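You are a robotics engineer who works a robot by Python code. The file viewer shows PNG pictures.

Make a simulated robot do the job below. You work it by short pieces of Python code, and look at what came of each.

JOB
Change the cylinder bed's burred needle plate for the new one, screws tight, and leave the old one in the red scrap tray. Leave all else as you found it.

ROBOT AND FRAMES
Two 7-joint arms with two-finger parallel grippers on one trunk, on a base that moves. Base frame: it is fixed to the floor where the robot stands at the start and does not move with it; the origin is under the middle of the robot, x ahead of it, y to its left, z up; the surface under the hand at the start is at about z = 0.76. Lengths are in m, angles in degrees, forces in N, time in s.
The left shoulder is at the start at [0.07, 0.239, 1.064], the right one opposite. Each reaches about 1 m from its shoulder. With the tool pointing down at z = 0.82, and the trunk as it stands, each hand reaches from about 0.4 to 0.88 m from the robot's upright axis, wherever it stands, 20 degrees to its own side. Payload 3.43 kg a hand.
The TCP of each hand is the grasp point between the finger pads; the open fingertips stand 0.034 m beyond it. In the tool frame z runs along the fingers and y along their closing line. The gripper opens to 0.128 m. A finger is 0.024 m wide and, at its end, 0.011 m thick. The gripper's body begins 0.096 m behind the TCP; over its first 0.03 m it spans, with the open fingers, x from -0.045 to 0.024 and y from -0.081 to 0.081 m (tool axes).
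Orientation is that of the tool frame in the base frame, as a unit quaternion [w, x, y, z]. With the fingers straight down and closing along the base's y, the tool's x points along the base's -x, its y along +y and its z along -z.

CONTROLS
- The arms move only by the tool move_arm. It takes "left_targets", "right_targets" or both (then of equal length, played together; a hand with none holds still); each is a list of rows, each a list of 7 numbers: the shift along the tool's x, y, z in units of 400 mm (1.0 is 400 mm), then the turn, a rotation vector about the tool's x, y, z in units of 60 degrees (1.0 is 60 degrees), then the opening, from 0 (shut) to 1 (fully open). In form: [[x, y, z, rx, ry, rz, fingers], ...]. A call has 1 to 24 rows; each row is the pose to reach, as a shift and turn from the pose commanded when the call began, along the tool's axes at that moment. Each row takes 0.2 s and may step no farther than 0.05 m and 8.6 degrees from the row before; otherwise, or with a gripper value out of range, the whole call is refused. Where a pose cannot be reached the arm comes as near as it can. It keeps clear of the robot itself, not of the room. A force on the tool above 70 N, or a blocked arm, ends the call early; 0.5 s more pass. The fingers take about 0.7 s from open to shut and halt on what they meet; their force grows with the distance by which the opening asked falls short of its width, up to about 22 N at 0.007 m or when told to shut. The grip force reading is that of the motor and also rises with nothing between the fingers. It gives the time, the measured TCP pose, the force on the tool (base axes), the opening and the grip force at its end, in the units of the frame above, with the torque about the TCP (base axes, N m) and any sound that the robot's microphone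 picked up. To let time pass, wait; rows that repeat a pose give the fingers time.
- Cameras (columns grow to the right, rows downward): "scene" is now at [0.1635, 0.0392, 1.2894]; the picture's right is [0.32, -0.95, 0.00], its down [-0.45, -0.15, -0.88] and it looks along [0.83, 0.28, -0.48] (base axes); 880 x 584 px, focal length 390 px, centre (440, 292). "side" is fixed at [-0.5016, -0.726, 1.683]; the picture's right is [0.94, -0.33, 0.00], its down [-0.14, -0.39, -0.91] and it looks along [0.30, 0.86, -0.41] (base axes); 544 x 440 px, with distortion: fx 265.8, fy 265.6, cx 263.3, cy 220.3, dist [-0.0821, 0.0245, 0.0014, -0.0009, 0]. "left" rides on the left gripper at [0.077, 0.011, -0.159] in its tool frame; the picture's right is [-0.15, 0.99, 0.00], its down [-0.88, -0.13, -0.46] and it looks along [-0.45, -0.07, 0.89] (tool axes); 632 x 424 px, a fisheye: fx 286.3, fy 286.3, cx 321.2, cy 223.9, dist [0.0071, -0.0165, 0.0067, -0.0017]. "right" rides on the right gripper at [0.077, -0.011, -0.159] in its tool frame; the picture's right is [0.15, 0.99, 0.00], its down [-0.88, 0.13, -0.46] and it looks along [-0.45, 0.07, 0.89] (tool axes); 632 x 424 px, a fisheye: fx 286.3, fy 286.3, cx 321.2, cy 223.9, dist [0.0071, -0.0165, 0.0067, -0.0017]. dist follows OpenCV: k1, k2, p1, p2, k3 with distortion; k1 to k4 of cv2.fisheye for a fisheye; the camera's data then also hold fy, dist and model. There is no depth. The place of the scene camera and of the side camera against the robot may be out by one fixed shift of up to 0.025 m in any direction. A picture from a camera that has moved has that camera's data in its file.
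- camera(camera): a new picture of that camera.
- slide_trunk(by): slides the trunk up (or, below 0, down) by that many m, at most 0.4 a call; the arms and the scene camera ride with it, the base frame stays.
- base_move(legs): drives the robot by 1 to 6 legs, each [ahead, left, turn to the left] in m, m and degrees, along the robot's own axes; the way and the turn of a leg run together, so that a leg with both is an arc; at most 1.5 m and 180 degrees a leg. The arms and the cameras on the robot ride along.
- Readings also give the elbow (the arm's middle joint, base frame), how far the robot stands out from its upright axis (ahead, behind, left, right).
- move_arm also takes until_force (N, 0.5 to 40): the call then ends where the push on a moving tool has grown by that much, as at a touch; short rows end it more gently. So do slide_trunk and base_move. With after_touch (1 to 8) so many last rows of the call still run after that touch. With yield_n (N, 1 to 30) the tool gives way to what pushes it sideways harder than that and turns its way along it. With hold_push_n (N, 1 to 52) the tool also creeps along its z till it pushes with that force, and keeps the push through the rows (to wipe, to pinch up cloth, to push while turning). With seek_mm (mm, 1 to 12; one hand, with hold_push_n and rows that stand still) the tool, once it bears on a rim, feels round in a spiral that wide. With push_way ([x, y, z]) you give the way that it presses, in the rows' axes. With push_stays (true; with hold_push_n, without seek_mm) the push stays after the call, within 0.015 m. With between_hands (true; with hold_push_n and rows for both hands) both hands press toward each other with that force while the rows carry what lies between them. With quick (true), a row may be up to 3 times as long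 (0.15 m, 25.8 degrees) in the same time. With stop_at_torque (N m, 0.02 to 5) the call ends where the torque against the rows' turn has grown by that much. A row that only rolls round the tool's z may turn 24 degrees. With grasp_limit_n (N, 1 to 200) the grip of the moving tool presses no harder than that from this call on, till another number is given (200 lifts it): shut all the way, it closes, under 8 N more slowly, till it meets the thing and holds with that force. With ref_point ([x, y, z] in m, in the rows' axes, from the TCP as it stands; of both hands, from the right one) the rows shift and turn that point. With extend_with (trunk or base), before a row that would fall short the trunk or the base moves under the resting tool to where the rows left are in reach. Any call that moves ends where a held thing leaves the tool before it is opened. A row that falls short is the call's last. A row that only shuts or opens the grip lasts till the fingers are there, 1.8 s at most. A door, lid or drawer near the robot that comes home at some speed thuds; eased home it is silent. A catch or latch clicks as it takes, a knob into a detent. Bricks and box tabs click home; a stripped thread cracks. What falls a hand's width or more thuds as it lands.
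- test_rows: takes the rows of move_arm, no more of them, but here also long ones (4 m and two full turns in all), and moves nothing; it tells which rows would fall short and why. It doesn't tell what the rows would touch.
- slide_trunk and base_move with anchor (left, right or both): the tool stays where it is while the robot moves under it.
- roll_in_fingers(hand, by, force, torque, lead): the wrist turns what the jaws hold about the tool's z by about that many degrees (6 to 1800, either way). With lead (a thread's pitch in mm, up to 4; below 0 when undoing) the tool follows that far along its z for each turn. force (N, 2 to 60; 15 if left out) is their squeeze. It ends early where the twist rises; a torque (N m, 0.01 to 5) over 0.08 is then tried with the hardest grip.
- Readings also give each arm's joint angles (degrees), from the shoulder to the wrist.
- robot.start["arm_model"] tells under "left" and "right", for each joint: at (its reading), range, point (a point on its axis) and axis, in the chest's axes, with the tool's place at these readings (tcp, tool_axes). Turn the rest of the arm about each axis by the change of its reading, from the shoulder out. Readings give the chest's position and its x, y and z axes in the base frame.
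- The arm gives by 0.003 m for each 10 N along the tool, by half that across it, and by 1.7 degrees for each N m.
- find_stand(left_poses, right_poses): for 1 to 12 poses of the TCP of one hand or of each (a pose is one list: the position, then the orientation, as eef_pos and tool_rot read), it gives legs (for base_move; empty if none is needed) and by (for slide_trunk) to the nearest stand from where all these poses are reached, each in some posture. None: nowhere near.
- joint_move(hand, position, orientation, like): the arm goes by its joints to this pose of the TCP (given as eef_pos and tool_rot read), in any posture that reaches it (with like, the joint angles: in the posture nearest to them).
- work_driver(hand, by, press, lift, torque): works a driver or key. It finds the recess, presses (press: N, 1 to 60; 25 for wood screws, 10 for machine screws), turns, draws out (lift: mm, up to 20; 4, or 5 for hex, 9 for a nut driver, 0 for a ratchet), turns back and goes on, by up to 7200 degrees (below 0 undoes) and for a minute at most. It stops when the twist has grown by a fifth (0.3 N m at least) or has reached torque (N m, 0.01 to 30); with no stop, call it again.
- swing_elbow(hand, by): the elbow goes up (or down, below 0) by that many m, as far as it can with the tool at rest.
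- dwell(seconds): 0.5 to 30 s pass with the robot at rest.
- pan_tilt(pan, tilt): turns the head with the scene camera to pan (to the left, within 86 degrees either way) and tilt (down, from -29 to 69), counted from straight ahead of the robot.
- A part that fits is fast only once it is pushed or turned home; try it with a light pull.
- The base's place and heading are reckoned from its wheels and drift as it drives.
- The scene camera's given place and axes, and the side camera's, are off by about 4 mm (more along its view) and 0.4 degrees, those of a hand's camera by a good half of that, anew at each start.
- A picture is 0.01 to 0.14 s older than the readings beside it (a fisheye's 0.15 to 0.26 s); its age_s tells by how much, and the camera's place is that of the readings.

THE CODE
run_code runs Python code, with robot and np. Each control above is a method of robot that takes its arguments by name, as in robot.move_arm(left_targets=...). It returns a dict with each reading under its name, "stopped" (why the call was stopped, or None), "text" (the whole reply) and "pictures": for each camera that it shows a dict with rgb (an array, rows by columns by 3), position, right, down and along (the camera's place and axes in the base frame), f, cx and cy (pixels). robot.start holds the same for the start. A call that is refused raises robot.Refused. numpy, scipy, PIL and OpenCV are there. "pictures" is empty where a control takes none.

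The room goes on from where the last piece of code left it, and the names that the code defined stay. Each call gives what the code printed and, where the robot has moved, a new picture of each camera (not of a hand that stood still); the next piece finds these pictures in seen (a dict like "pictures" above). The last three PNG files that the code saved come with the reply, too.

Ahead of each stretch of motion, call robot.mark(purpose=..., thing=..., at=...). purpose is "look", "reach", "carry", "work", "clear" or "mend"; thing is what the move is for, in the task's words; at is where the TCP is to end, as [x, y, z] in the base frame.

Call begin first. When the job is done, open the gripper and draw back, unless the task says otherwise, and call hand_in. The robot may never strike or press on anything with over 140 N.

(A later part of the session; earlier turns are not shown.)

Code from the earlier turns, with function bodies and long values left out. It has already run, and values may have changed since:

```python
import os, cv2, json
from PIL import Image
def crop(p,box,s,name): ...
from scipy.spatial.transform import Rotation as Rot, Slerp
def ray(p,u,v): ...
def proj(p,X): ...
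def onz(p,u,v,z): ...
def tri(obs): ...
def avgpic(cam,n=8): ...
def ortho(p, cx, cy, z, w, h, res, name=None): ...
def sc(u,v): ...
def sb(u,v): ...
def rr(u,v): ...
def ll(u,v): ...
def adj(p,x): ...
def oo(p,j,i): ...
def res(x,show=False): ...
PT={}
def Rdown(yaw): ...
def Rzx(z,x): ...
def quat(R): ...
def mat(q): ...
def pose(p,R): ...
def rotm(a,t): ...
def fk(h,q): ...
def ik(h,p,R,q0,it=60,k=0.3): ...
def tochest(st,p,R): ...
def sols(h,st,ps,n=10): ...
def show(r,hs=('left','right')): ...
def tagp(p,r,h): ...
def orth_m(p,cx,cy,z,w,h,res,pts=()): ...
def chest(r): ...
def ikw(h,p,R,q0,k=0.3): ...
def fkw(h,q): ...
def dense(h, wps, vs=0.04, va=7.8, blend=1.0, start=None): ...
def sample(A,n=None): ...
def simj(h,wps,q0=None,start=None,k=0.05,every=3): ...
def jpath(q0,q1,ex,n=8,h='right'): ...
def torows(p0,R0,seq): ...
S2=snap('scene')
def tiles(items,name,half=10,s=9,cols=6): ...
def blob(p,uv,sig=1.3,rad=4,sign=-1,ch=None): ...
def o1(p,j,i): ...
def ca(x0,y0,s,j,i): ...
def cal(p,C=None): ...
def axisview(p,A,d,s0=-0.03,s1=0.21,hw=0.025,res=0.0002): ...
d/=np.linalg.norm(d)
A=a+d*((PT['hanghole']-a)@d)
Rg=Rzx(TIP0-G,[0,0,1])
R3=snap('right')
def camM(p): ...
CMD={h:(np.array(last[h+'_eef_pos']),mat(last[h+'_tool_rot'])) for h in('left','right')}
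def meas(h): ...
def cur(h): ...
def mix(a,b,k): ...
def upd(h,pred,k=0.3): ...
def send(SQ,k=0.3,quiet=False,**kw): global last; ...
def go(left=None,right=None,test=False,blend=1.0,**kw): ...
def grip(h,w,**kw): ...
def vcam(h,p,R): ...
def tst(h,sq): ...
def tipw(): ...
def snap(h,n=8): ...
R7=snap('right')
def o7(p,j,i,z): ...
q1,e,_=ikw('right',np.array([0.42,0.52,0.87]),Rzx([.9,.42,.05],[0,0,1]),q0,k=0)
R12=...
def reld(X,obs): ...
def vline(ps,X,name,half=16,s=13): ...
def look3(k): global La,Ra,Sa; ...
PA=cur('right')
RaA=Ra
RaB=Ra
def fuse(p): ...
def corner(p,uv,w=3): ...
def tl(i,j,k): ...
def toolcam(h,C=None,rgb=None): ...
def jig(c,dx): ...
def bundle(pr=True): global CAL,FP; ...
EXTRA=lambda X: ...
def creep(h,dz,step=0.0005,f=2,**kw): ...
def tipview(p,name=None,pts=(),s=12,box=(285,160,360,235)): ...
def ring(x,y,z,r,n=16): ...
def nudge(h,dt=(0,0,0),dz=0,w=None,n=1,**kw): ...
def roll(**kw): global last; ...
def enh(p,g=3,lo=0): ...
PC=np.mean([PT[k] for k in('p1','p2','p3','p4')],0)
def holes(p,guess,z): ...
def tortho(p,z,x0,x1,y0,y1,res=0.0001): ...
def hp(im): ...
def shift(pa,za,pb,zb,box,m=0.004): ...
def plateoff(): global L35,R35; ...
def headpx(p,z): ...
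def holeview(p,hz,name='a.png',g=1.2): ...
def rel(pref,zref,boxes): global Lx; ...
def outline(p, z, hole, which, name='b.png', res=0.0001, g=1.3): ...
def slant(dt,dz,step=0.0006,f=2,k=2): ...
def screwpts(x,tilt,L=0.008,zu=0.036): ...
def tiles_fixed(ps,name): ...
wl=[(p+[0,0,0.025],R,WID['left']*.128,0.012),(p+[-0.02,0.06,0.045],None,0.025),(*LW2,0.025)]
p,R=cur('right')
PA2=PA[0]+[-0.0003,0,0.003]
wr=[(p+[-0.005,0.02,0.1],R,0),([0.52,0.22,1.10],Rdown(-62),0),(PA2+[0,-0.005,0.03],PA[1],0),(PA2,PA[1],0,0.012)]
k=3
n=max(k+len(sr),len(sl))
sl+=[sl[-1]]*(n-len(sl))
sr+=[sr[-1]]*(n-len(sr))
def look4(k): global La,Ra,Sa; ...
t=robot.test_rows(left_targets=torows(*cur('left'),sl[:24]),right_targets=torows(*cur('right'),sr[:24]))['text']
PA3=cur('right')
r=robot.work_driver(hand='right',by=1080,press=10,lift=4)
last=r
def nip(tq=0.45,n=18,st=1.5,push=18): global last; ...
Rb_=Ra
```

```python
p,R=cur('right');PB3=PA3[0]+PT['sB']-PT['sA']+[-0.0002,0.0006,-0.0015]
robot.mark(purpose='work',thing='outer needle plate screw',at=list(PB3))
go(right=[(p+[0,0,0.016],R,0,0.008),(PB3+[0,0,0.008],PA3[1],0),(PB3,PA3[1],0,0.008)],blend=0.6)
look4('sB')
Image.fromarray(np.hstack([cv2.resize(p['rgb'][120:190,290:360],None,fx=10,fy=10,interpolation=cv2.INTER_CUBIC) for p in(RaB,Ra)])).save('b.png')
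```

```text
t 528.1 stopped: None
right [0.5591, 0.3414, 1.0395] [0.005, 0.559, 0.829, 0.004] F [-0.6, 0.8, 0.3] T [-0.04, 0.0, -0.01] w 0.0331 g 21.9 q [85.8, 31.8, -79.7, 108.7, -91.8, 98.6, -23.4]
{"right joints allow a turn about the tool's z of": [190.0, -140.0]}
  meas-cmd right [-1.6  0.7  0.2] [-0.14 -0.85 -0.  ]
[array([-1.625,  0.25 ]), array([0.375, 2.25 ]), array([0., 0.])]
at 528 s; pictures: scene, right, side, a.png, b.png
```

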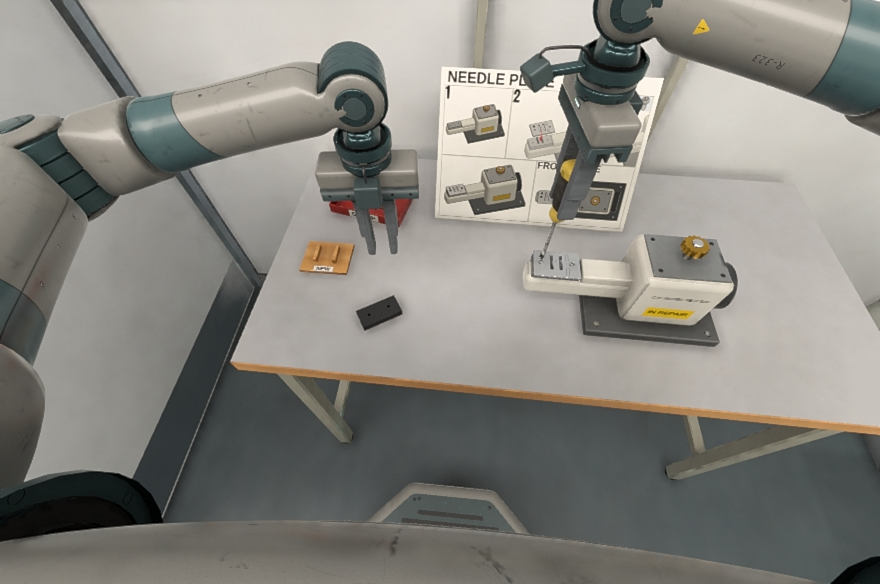

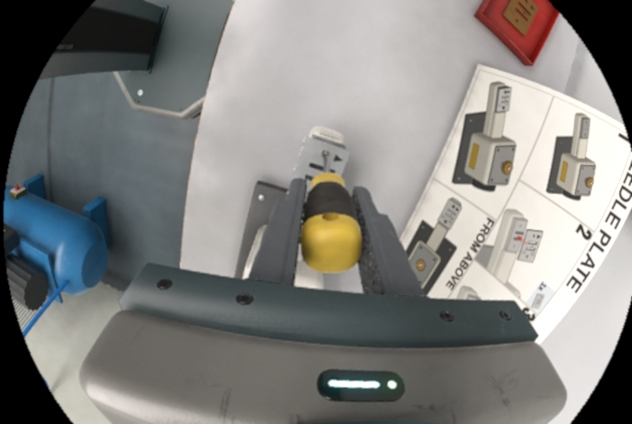

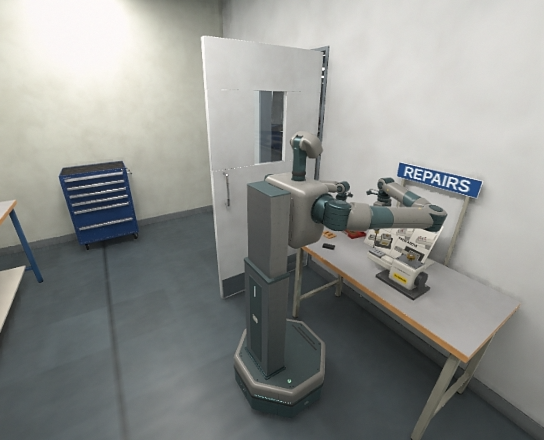

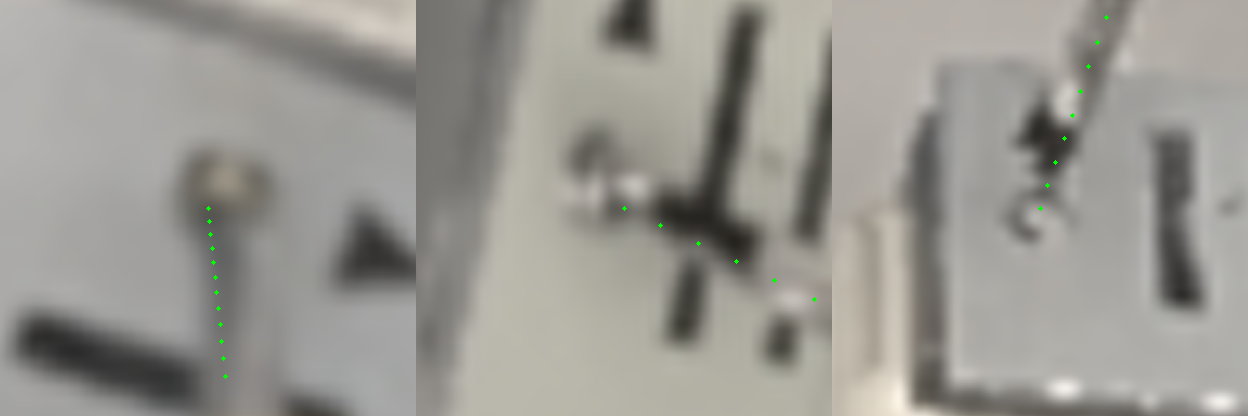

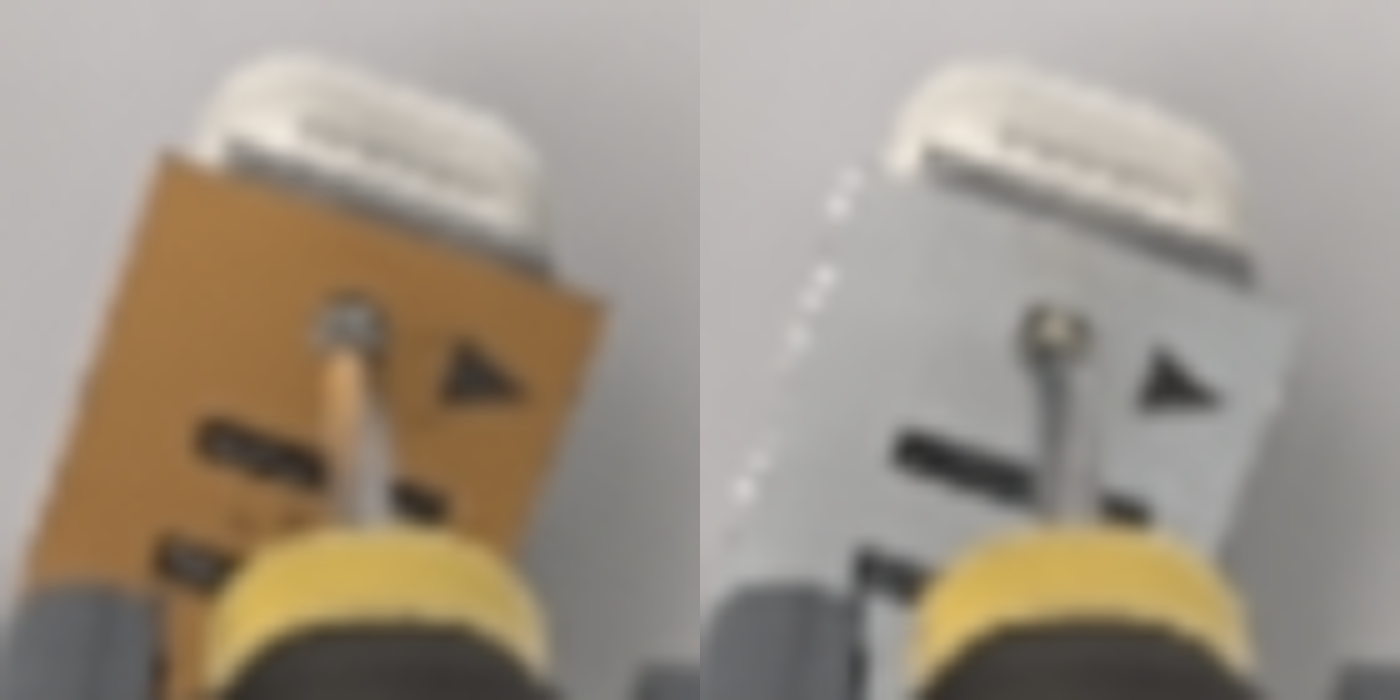

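```python
r=robot.work_driver(hand='right',by=1080,press=10,lift=4);last=r;show(r,['right']);print(r['text'].split('head pan')[1]);CMD['right']=meas('right')
look4('sB')
```

```text
t 557.2 stopped: the twist has grown
right [0.5597, 0.3428, 1.0307] [0.005, 0.782, 0.624, -0.006] F [-0.5, -0.5, -0.3] T [-0.04, 0.01, -0.03] w 0.0331 g 21.4 q [84.5, 31.0, -79.1, 107.5, -92.3, 99.9, 11.0]
{'turned': 120.0}
, tilt: [5.1, 56.1]
turned: 120.0
stopped: the twist has grown
[array([-2.   ,  0.625]), array([0.25, 1.75]), array([0., 0.])]
at 557 s; pictures: scene, right, side, a.png
```

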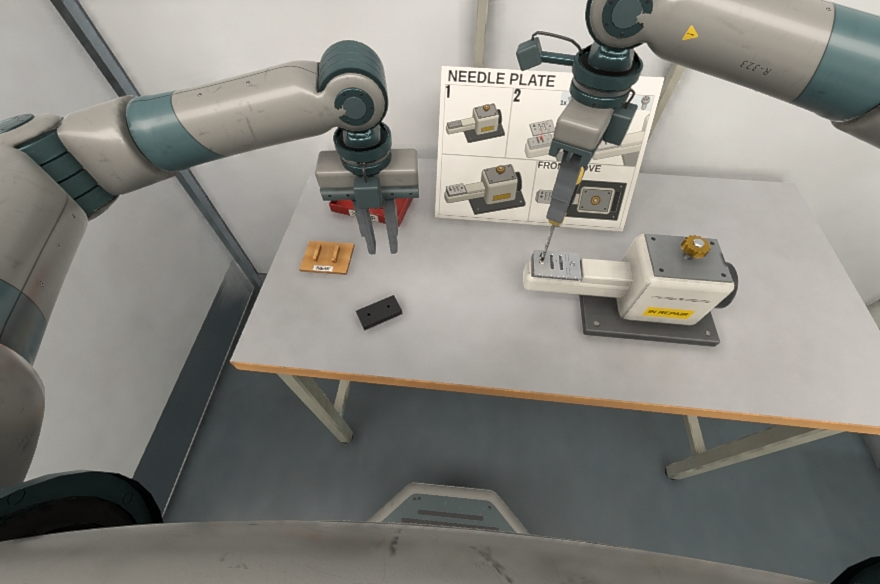

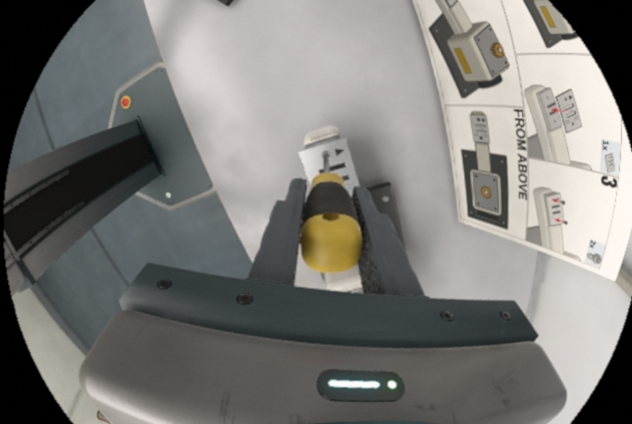

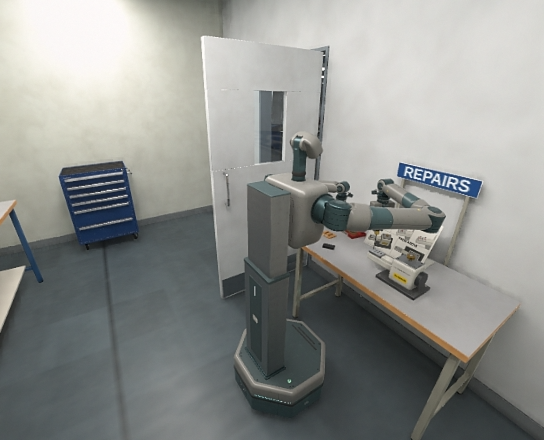

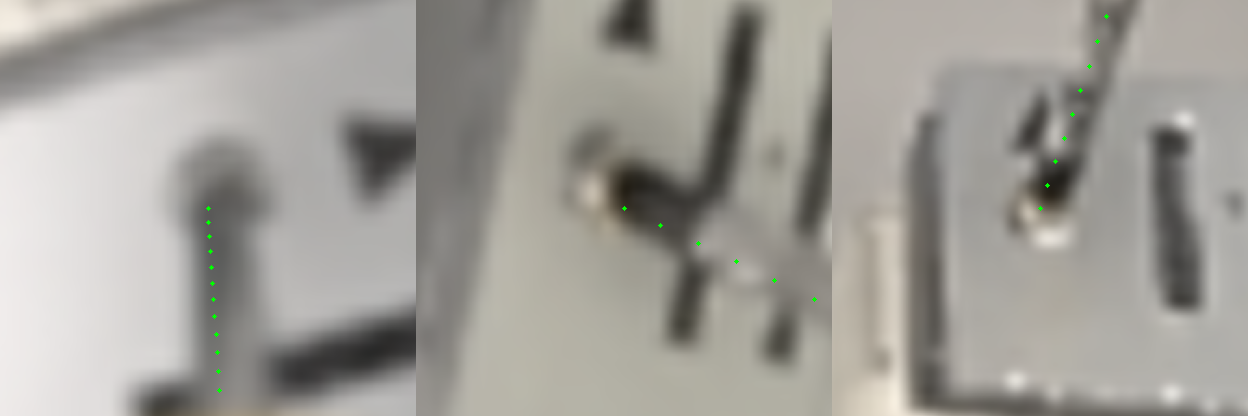

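```python
nip()
look4('sB')
```

```text
t 561.4 stopped: stopped in row 15 (right hand): the torque grew by the amount asked; the commanded pose is now the measured one
right [0.5625, 0.3434, 1.0294] [0.002, 0.848, 0.53, -0.01] F [-1.1, -0.8, 0.2] T [-0.09, 0.19, 0.14] w 0.0331 g 22.2 q [84.2, 30.8, -78.5, 106.6, -91.9, 100.3, 23.6]
{"right joints allow a turn about the tool's z of": [150.0, -190.0], 'stopped in row 15 (right hand)': 'the torque grew by the amount asked; the commanded pose is now the measured one'}
turned [ 0.6584 -0.1527 13.1604] moved [ 2.8  0.6 -1.3]
, tilt: [5.1, 56.1]
stopped in row 15 (right hand): the torque grew by the amount asked; the commanded pose is now the measured one
[array([-0.75,  0.25]), array([0.625, 2.125]), array([0., 0.])]
at 561 s; pictures: scene, right, side, a.png
```

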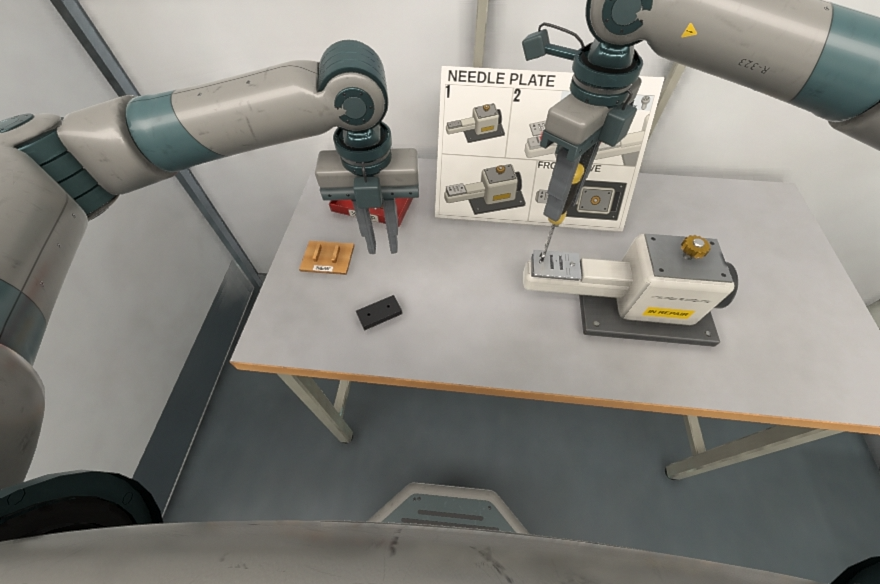

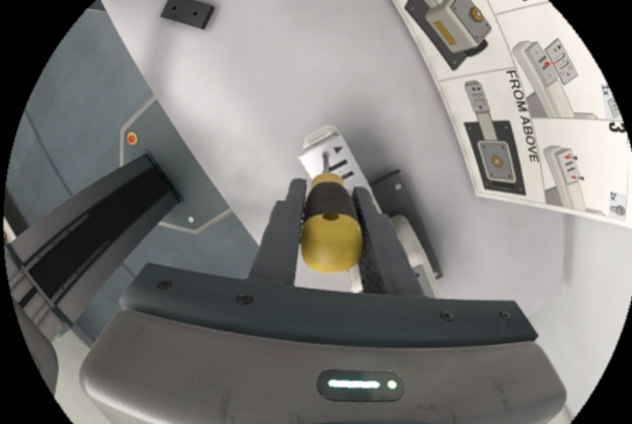

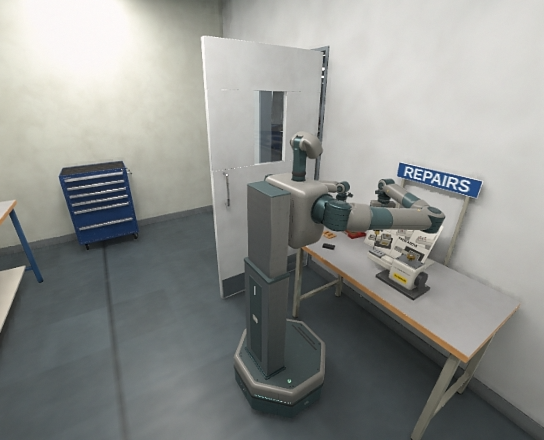

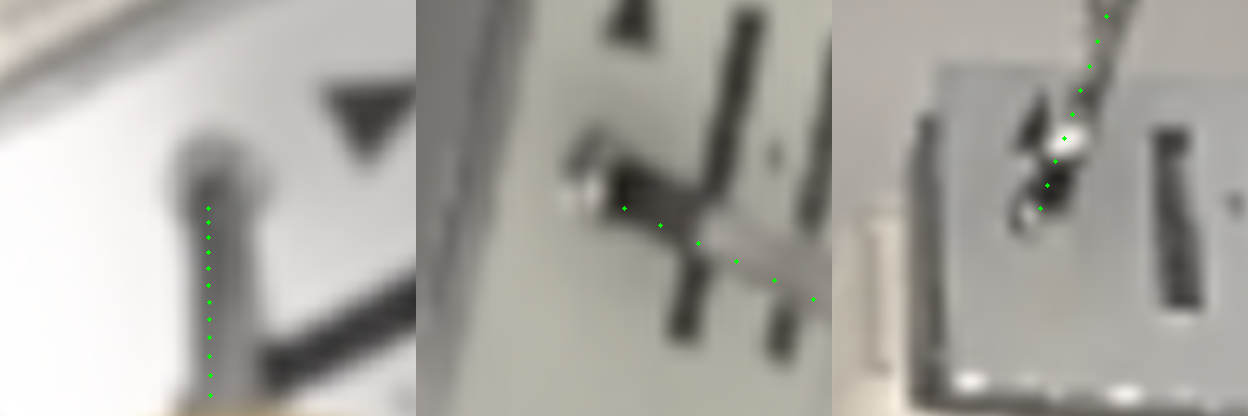

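```python
G0=A+d*0.032+np.array([-0.0001,0.0005,0.0014])
p,R=cur('right');up=p+[0,0,0.05]
qa,e,_=ikw('right',up,R,last['right_joint angles'],k=0.1);print(qa)
LE=(np.array([0.46,0.94,1.19]),Rdown(-150))
wl=[(LE[0]+[0,-0.17,-0.08],None,0.06),(*LE,0.128)]
def mk(ex):
    w=[(p+[0,0,0.015],R,0,0.008),(up,R,0,0.02)]
    for i,(a,Rr,_) in enumerate(jpath(qa,q1,ex,7)):
        a=a.copy()
        if i<3: a[2]+=max(0,0.905-(a+Rr[:,2]*0.163)[2])
        w.append((a,Rr,0))
    return w+[(G0+[0.003,0.003,0.04],Rg,0,0.018),(G0+[0,0,0.008],Rg,0,0.01)]
for ex in([-0.18,0,0,0,0,0.1,0],[0]*7,[-0.1,0,0,0.3,0,0.3,0]):
    wr=mk(ex);sr=sample(dense('right',wr,vs=0.025,va=6,blend=1.4));sl=sample(dense('left',wl));sl+=[sl[-1]]*(len(sr)-len(sl))
    idx=np.linspace(1,len(sr)-1,24).round().astype(int)
    print(ex,len(sr),'gap',min(np.linalg.norm(b[0]+b[1][:,2]*s_-a[0]-a[1][:,2]*t_) for a,b in zip(sl,sr) for s_ in(-.16,0,.16) for t_ in(-.2,-.1,.03)).round(3))
    print(np.array([a[0]+a[1][:,2]*.163 for a in wr]).round(2).tolist())
    print(robot.test_rows(left_targets=torows(*cur('left'),[sl[i] for i in idx]),right_targets=torows(*cur('right'),[sr[i] for i in idx]))['text'])
simj('left',wl);
```

```text
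[103.8402  30.2421 -98.5368 104.691  -78.085   86.582   21.3642]
[-0.18, 0, 0, 0, 0, 0.1, 0] 50 gap 0.146
[[0.56, 0.34, 0.88], [0.56, 0.34, 0.92], [0.47, 0.53, 0.9], [0.37, 0.68, 0.91], [0.31, 0.79, 0.99], [0.33, 0.83, 1.08], [0.42, 0.81, 1.11], [0.53, 0.73, 1.04], [0.57, 0.59, 0.88], [0.57, 0.5, 0.8], [0.56, 0.5, 0.77]]
every row is in reach
[0, 0, 0, 0, 0, 0, 0] 49 gap 0.172
[[0.56, 0.34, 0.88], [0.56, 0.34, 0.92], [0.45, 0.51, 0.9], [0.34, 0.66, 0.9], [0.28, 0.77, 0.94], [0.3, 0.83, 1.03], [0.4, 0.82, 1.07], [0.51, 0.73, 1.02], [0.57, 0.59, 0.88], [0.57, 0.5, 0.8], [0.56, 0.5, 0.77]]
every row is in reach
[-0.1, 0, 0, 0.3, 0, 0.3, 0] 49 gap 0.147
[[0.56, 0.34, 0.88], [0.56, 0.34, 0.92], [0.46, 0.54, 0.9], [0.36, 0.7, 0.91], [0.32, 0.8, 1.01], [0.35, 0.83, 1.09], [0.45, 0.8, 1.11], [0.54, 0.72, 1.03], [0.57, 0.59, 0.88], [0.57, 0.5, 0.8], [0.56, 0.5, 0.77]]
every row is in reach
0 [0.47  0.605 0.955] [ 82.  38. -89. 114.  83. -89. -96.] 0.0 elb [0.29 0.89 1.2 ] wr [0.47 0.6  1.19]
3 [0.465 0.683 1.028] [  96.   47.  -96.  114.   93.  -87. -106.] 0.0 elb [0.24 0.94 1.28] wr [0.47 0.68 1.26]
6 [0.46  0.768 1.106] [ 105.   55.  -96.  108.  100.  -93. -119.] 0.0 elb [0.19 0.97 1.32] wr [0.46 0.77 1.34]
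9 [0.46  0.871 1.158] [ 111.   60.  -98.   96.  102.  -99. -129.] 0.0 elb [0.15 0.98 1.33] wr [0.46 0.87 1.39]
12 [0.46 0.94 1.19] [ 115.   61. -100.   86.  101. -103. -137.] 0.0 elb [0.13 0.98 1.34] wr [0.46 0.94 1.43]
at 561 s; pictures: scene, side
```

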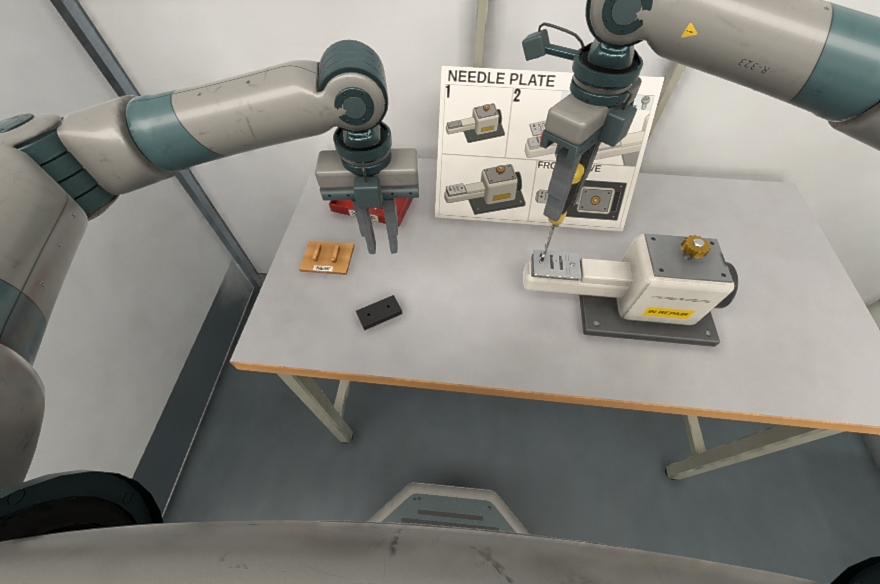

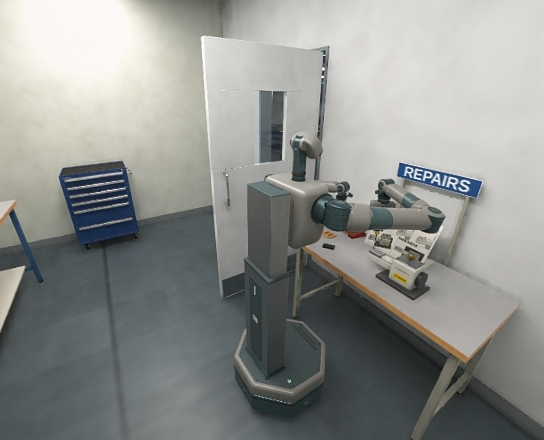

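```python
LE=(np.array([0.46,0.96,1.21]),Rdown(-150));wl=[(LE[0]+[0,-0.18,-0.09],None,0.06),(*LE,0.128)]
wr=mk([-0.12,0,0,0,0,0.07,0]);sr=sample(dense('right',wr,vs=0.025,va=6,blend=1.4),48);sl=sample(dense('left',wl));sl+=[sl[-1]]*(len(sr)-len(sl))
t=robot.test_rows(left_targets=torows(*cur('left'),sl[1::2]),right_targets=torows(*cur('right'),sr[1::2]))['text'];print(t)
if 'every row' in t:
    robot.mark(purpose='carry',thing='screwdriver',at=list(G0))
    send({'left':sl[:24],'right':sr[:24]},k=0);print(last['right_elbow'])
    if not last['stopped'] and tst('right',sr[24:]):
        pm,Rm=meas('right');pc,Rc_=cur('right')
        send({'right':sr[24:]},k=0.7)
```

```text
every row is in reach
t 567.5 stopped: None
left [0.4595, 0.9583, 1.2118] [-0.003, 0.966, 0.26, -0.001] F [-0.7, 0.4, -0.2] T [0.03, 0.0, 0.02] w 0.1257 g 0.1 q [111.3, 60.1, -90.3, 82.2, 97.9, -109.3, -138.9]
right [0.3619, 0.6696, 1.0367] [0.567, -0.412, -0.553, -0.451] F [0.0, 1.0, -1.0] T [-0.01, 0.0, 0.02] w 0.0331 g 21.1 q [35.4, 10.5, -59.5, 108.9, -94.3, 29.8, -43.4]
{"left joints allow a turn about the tool's z of": [30.0, -310.0], "right joints allow a turn about the tool's z of": [220.0, -120.0]}
  meas-cmd left [-0.5 -1.7  1.8] [0.3  0.2  0.13]
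  meas-cmd right [-0.6  0.6 -0.2] [-0.07 -0.45 -0.41]
[0.3625, 0.1256, 0.9089]
every row is in reach
t 574.6 stopped: None
right [0.4038, 0.4689, 0.7816] [-0.063, 0.725, 0.067, 0.683] F [-0.5, -0.3, -1.2] T [0.04, 0.04, 0.01] w 0.0331 g 21.3 q [-11.0, 2.3, -53.3, 99.5, -92.6, -54.7, -93.6]
{"right joints allow a turn about the tool's z of": [260.0, -80.0]}
  meas-cmd right [ 0.8  0.9 -0.4] [ 0.07 -0.42 -0.42]
at 575 s; pictures: scene, right, left, side
```

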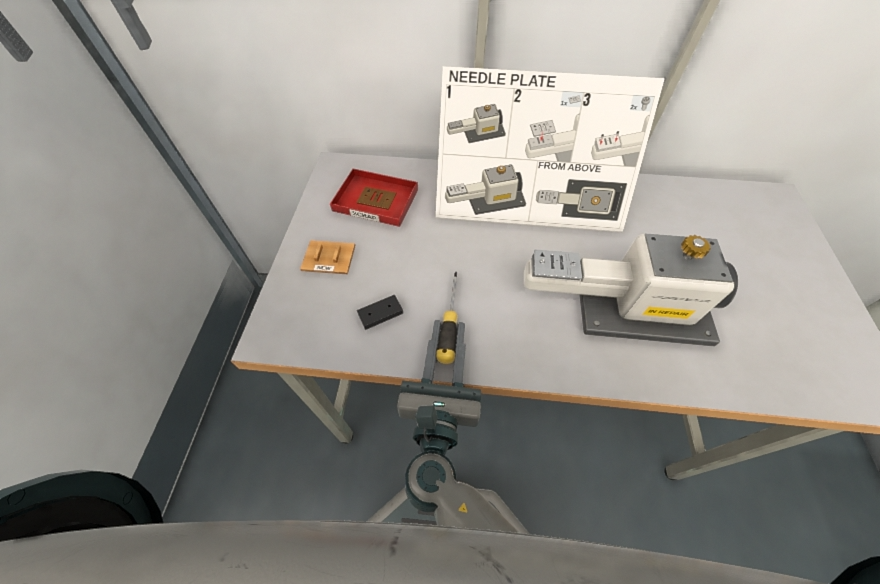

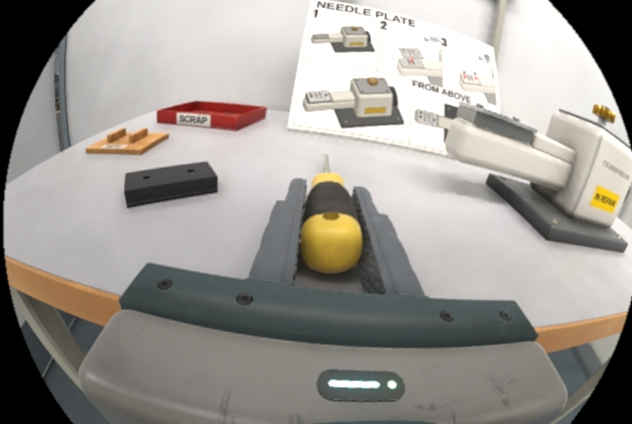

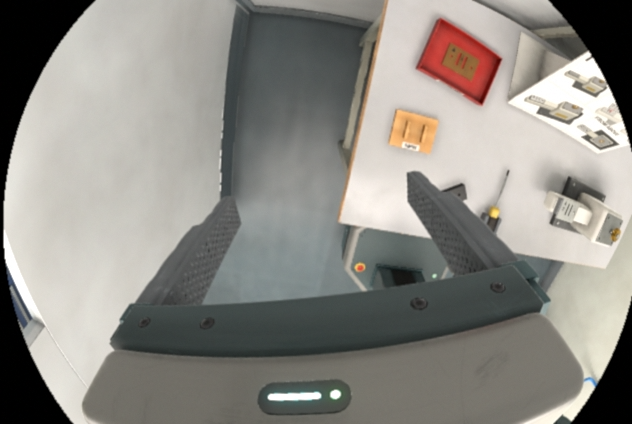

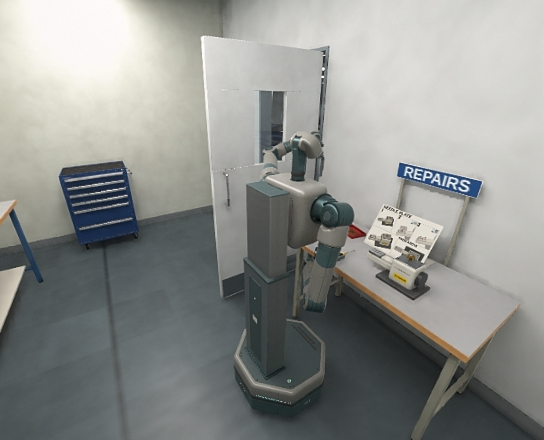

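```python
creep('right',0.7738-cur('right')[0][2],step=0.0012,f=2.5)
p,R=cur('right');END=p+[-0.03,-0.006,0.10]
robot.mark(purpose='clear',thing='screwdriver',at=list(END))
grip('right',0.06)
Rend0=fuse(snap('right',24))
p,R=cur('right');w=[(p+[0,0,0.04],R,0.08,0.02),(END,R,0.128,0.03)]
if last['right_width']>0.05 and go(right=w,test=True): go(right=w)
Rend=fuse(snap('right',24));Send=snap('scene',16);Lend=fuse(snap('left',16))
Image.fromarray(np.vstack([cv2.resize(p['rgb'][150:390,280:760],None,fx=2.5,fy=2.5,interpolation=cv2.INTER_CUBIC) for p in(S2,Send)])).save('a.png')
tiles([(n,p,proj(cal(p),PC)) for n,p in(('old',R3),('new',Rend0),('old',R7),('new',Rend))],'b.png',46,7,2)
```

```text
t 576.4 stopped: None
right [0.4041, 0.4685, 0.7731] [-0.063, 0.724, 0.067, 0.683] F [0.3, -0.6, 1.7] T [-0.01, 0.03, -0.03] w 0.0331 g 22.1 q [-10.8, 2.4, -53.4, 98.1, -93.5, -54.9, -91.8]
{"right joints allow a turn about the tool's z of": [260.0, -80.0]}
  meas-cmd right [ 0.5 -0.1 -0.7] [ 0.03 -0.2  -0.12]
t 577.0 stopped: None
right [0.4043, 0.468, 0.7749] [-0.063, 0.724, 0.067, 0.684] F [1.4, -1.5, 2.6] T [0.06, -0.08, -0.05] w 0.0594 g 0.1 q [-10.7, 2.4, -53.4, 98.0, -93.6, -55.0, -91.7]
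{'left_mean force': [0.26, 0.35, 0.18], 'right_mean force': [-0.31, -1.27, 2.22], "right joints allow a turn about the tool's z of": [260.0, -80.0]}
  meas-cmd right [ 0.6 -0.6  1.3] [ 0.03 -0.23 -0.09]
7 rows: every row is in reach
t 578.8 stopped: None
right [0.3751, 0.4619, 0.8719] [-0.063, 0.724, 0.068, 0.683] F [0.1, 0.0, 0.2] T [0.01, 0.01, 0.0] w 0.1251 g 0.0 q [-15.7, 1.2, -55.0, 115.5, -87.6, -55.1, -110.9]
{"right joints allow a turn about the tool's z of": [280.0, -60.0]}
  meas-cmd right [ 1.4 -0.7 -1.7] [-0.07 -0.08  0.03]
at 579 s; pictures: scene, right, side, a.png, b.png
```

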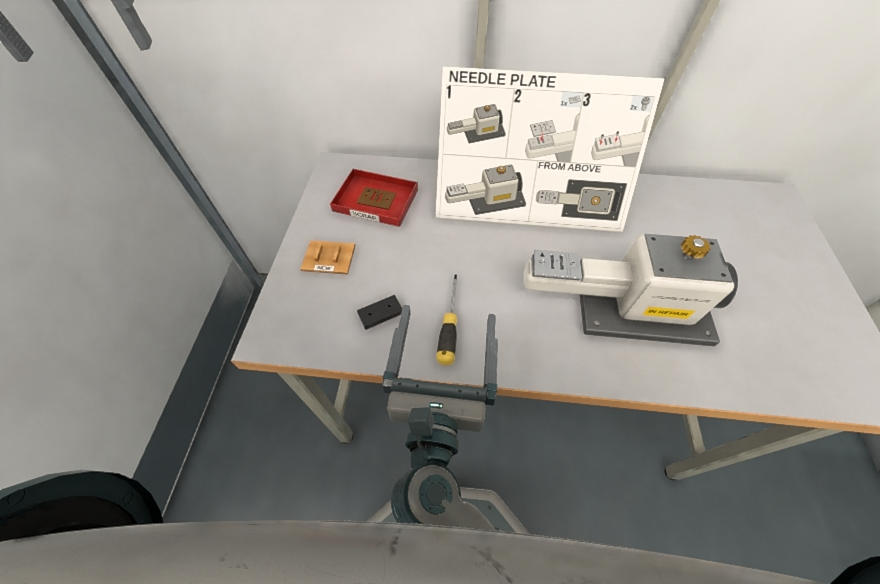

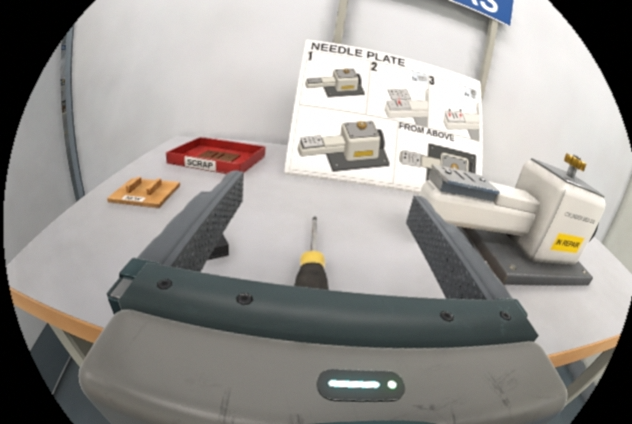

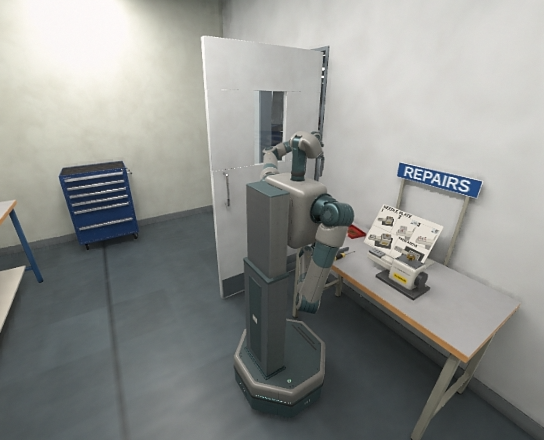

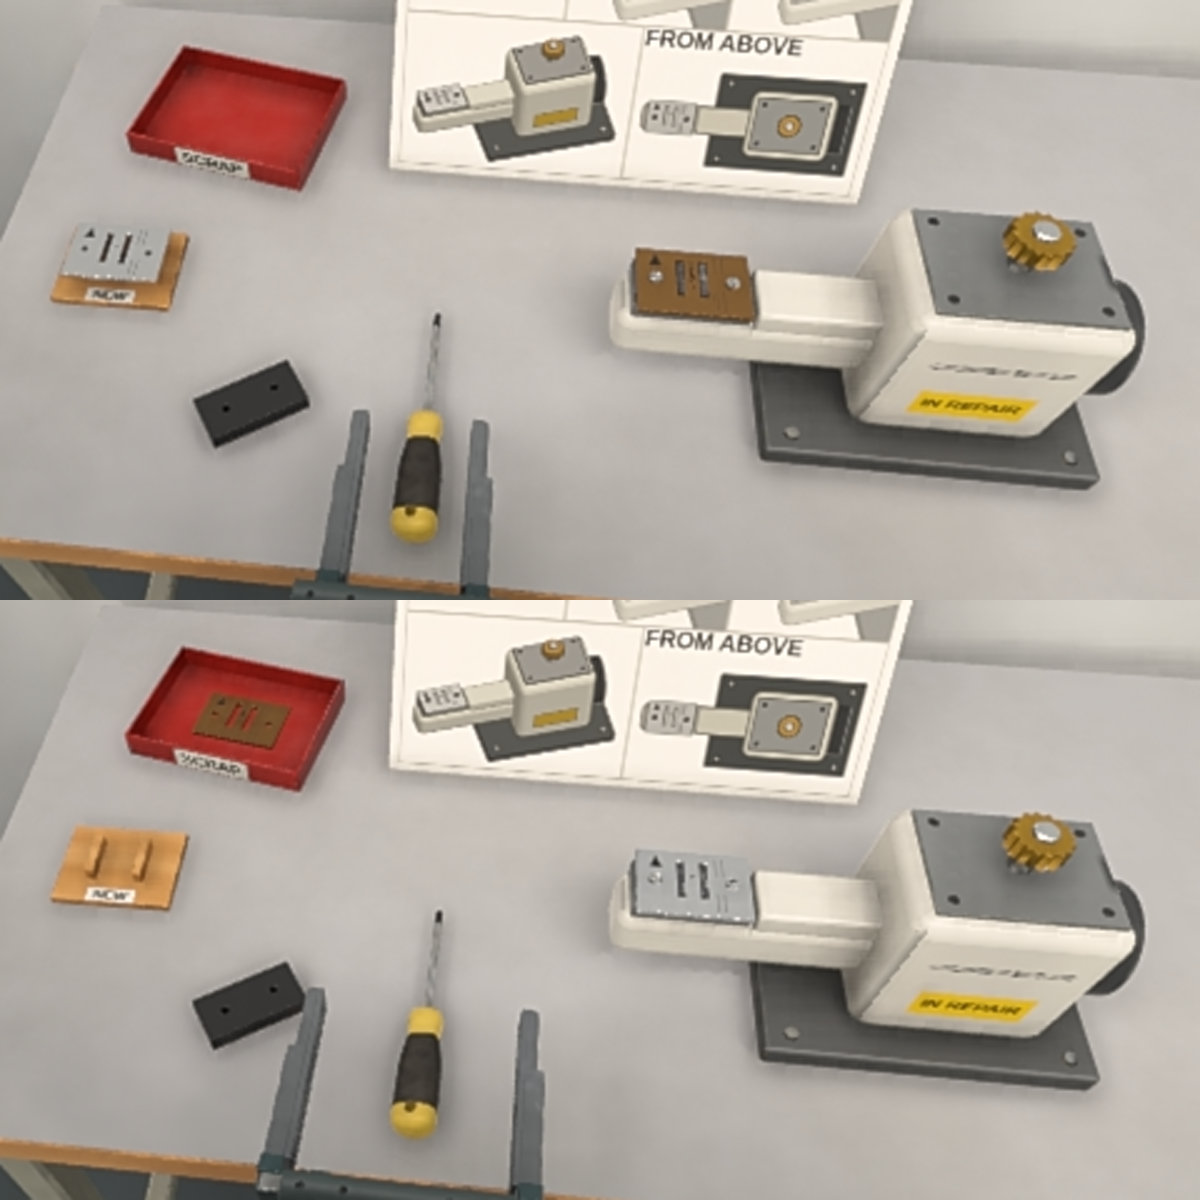

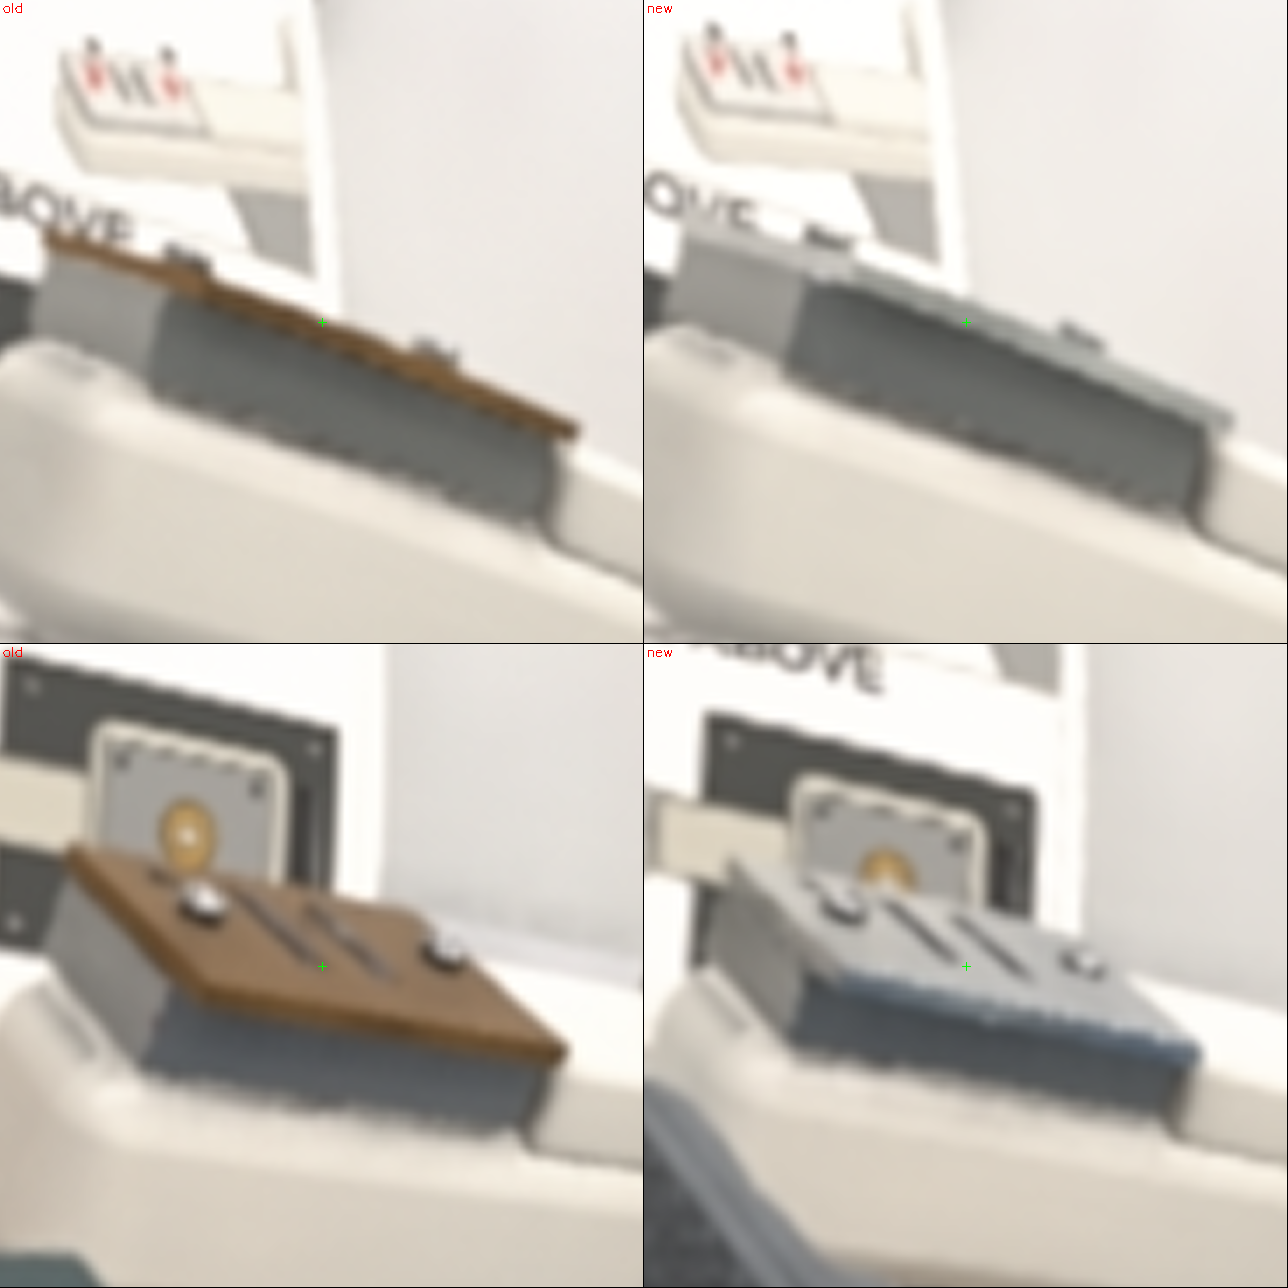

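Request:
hand_in()

```text
Handed in.
```

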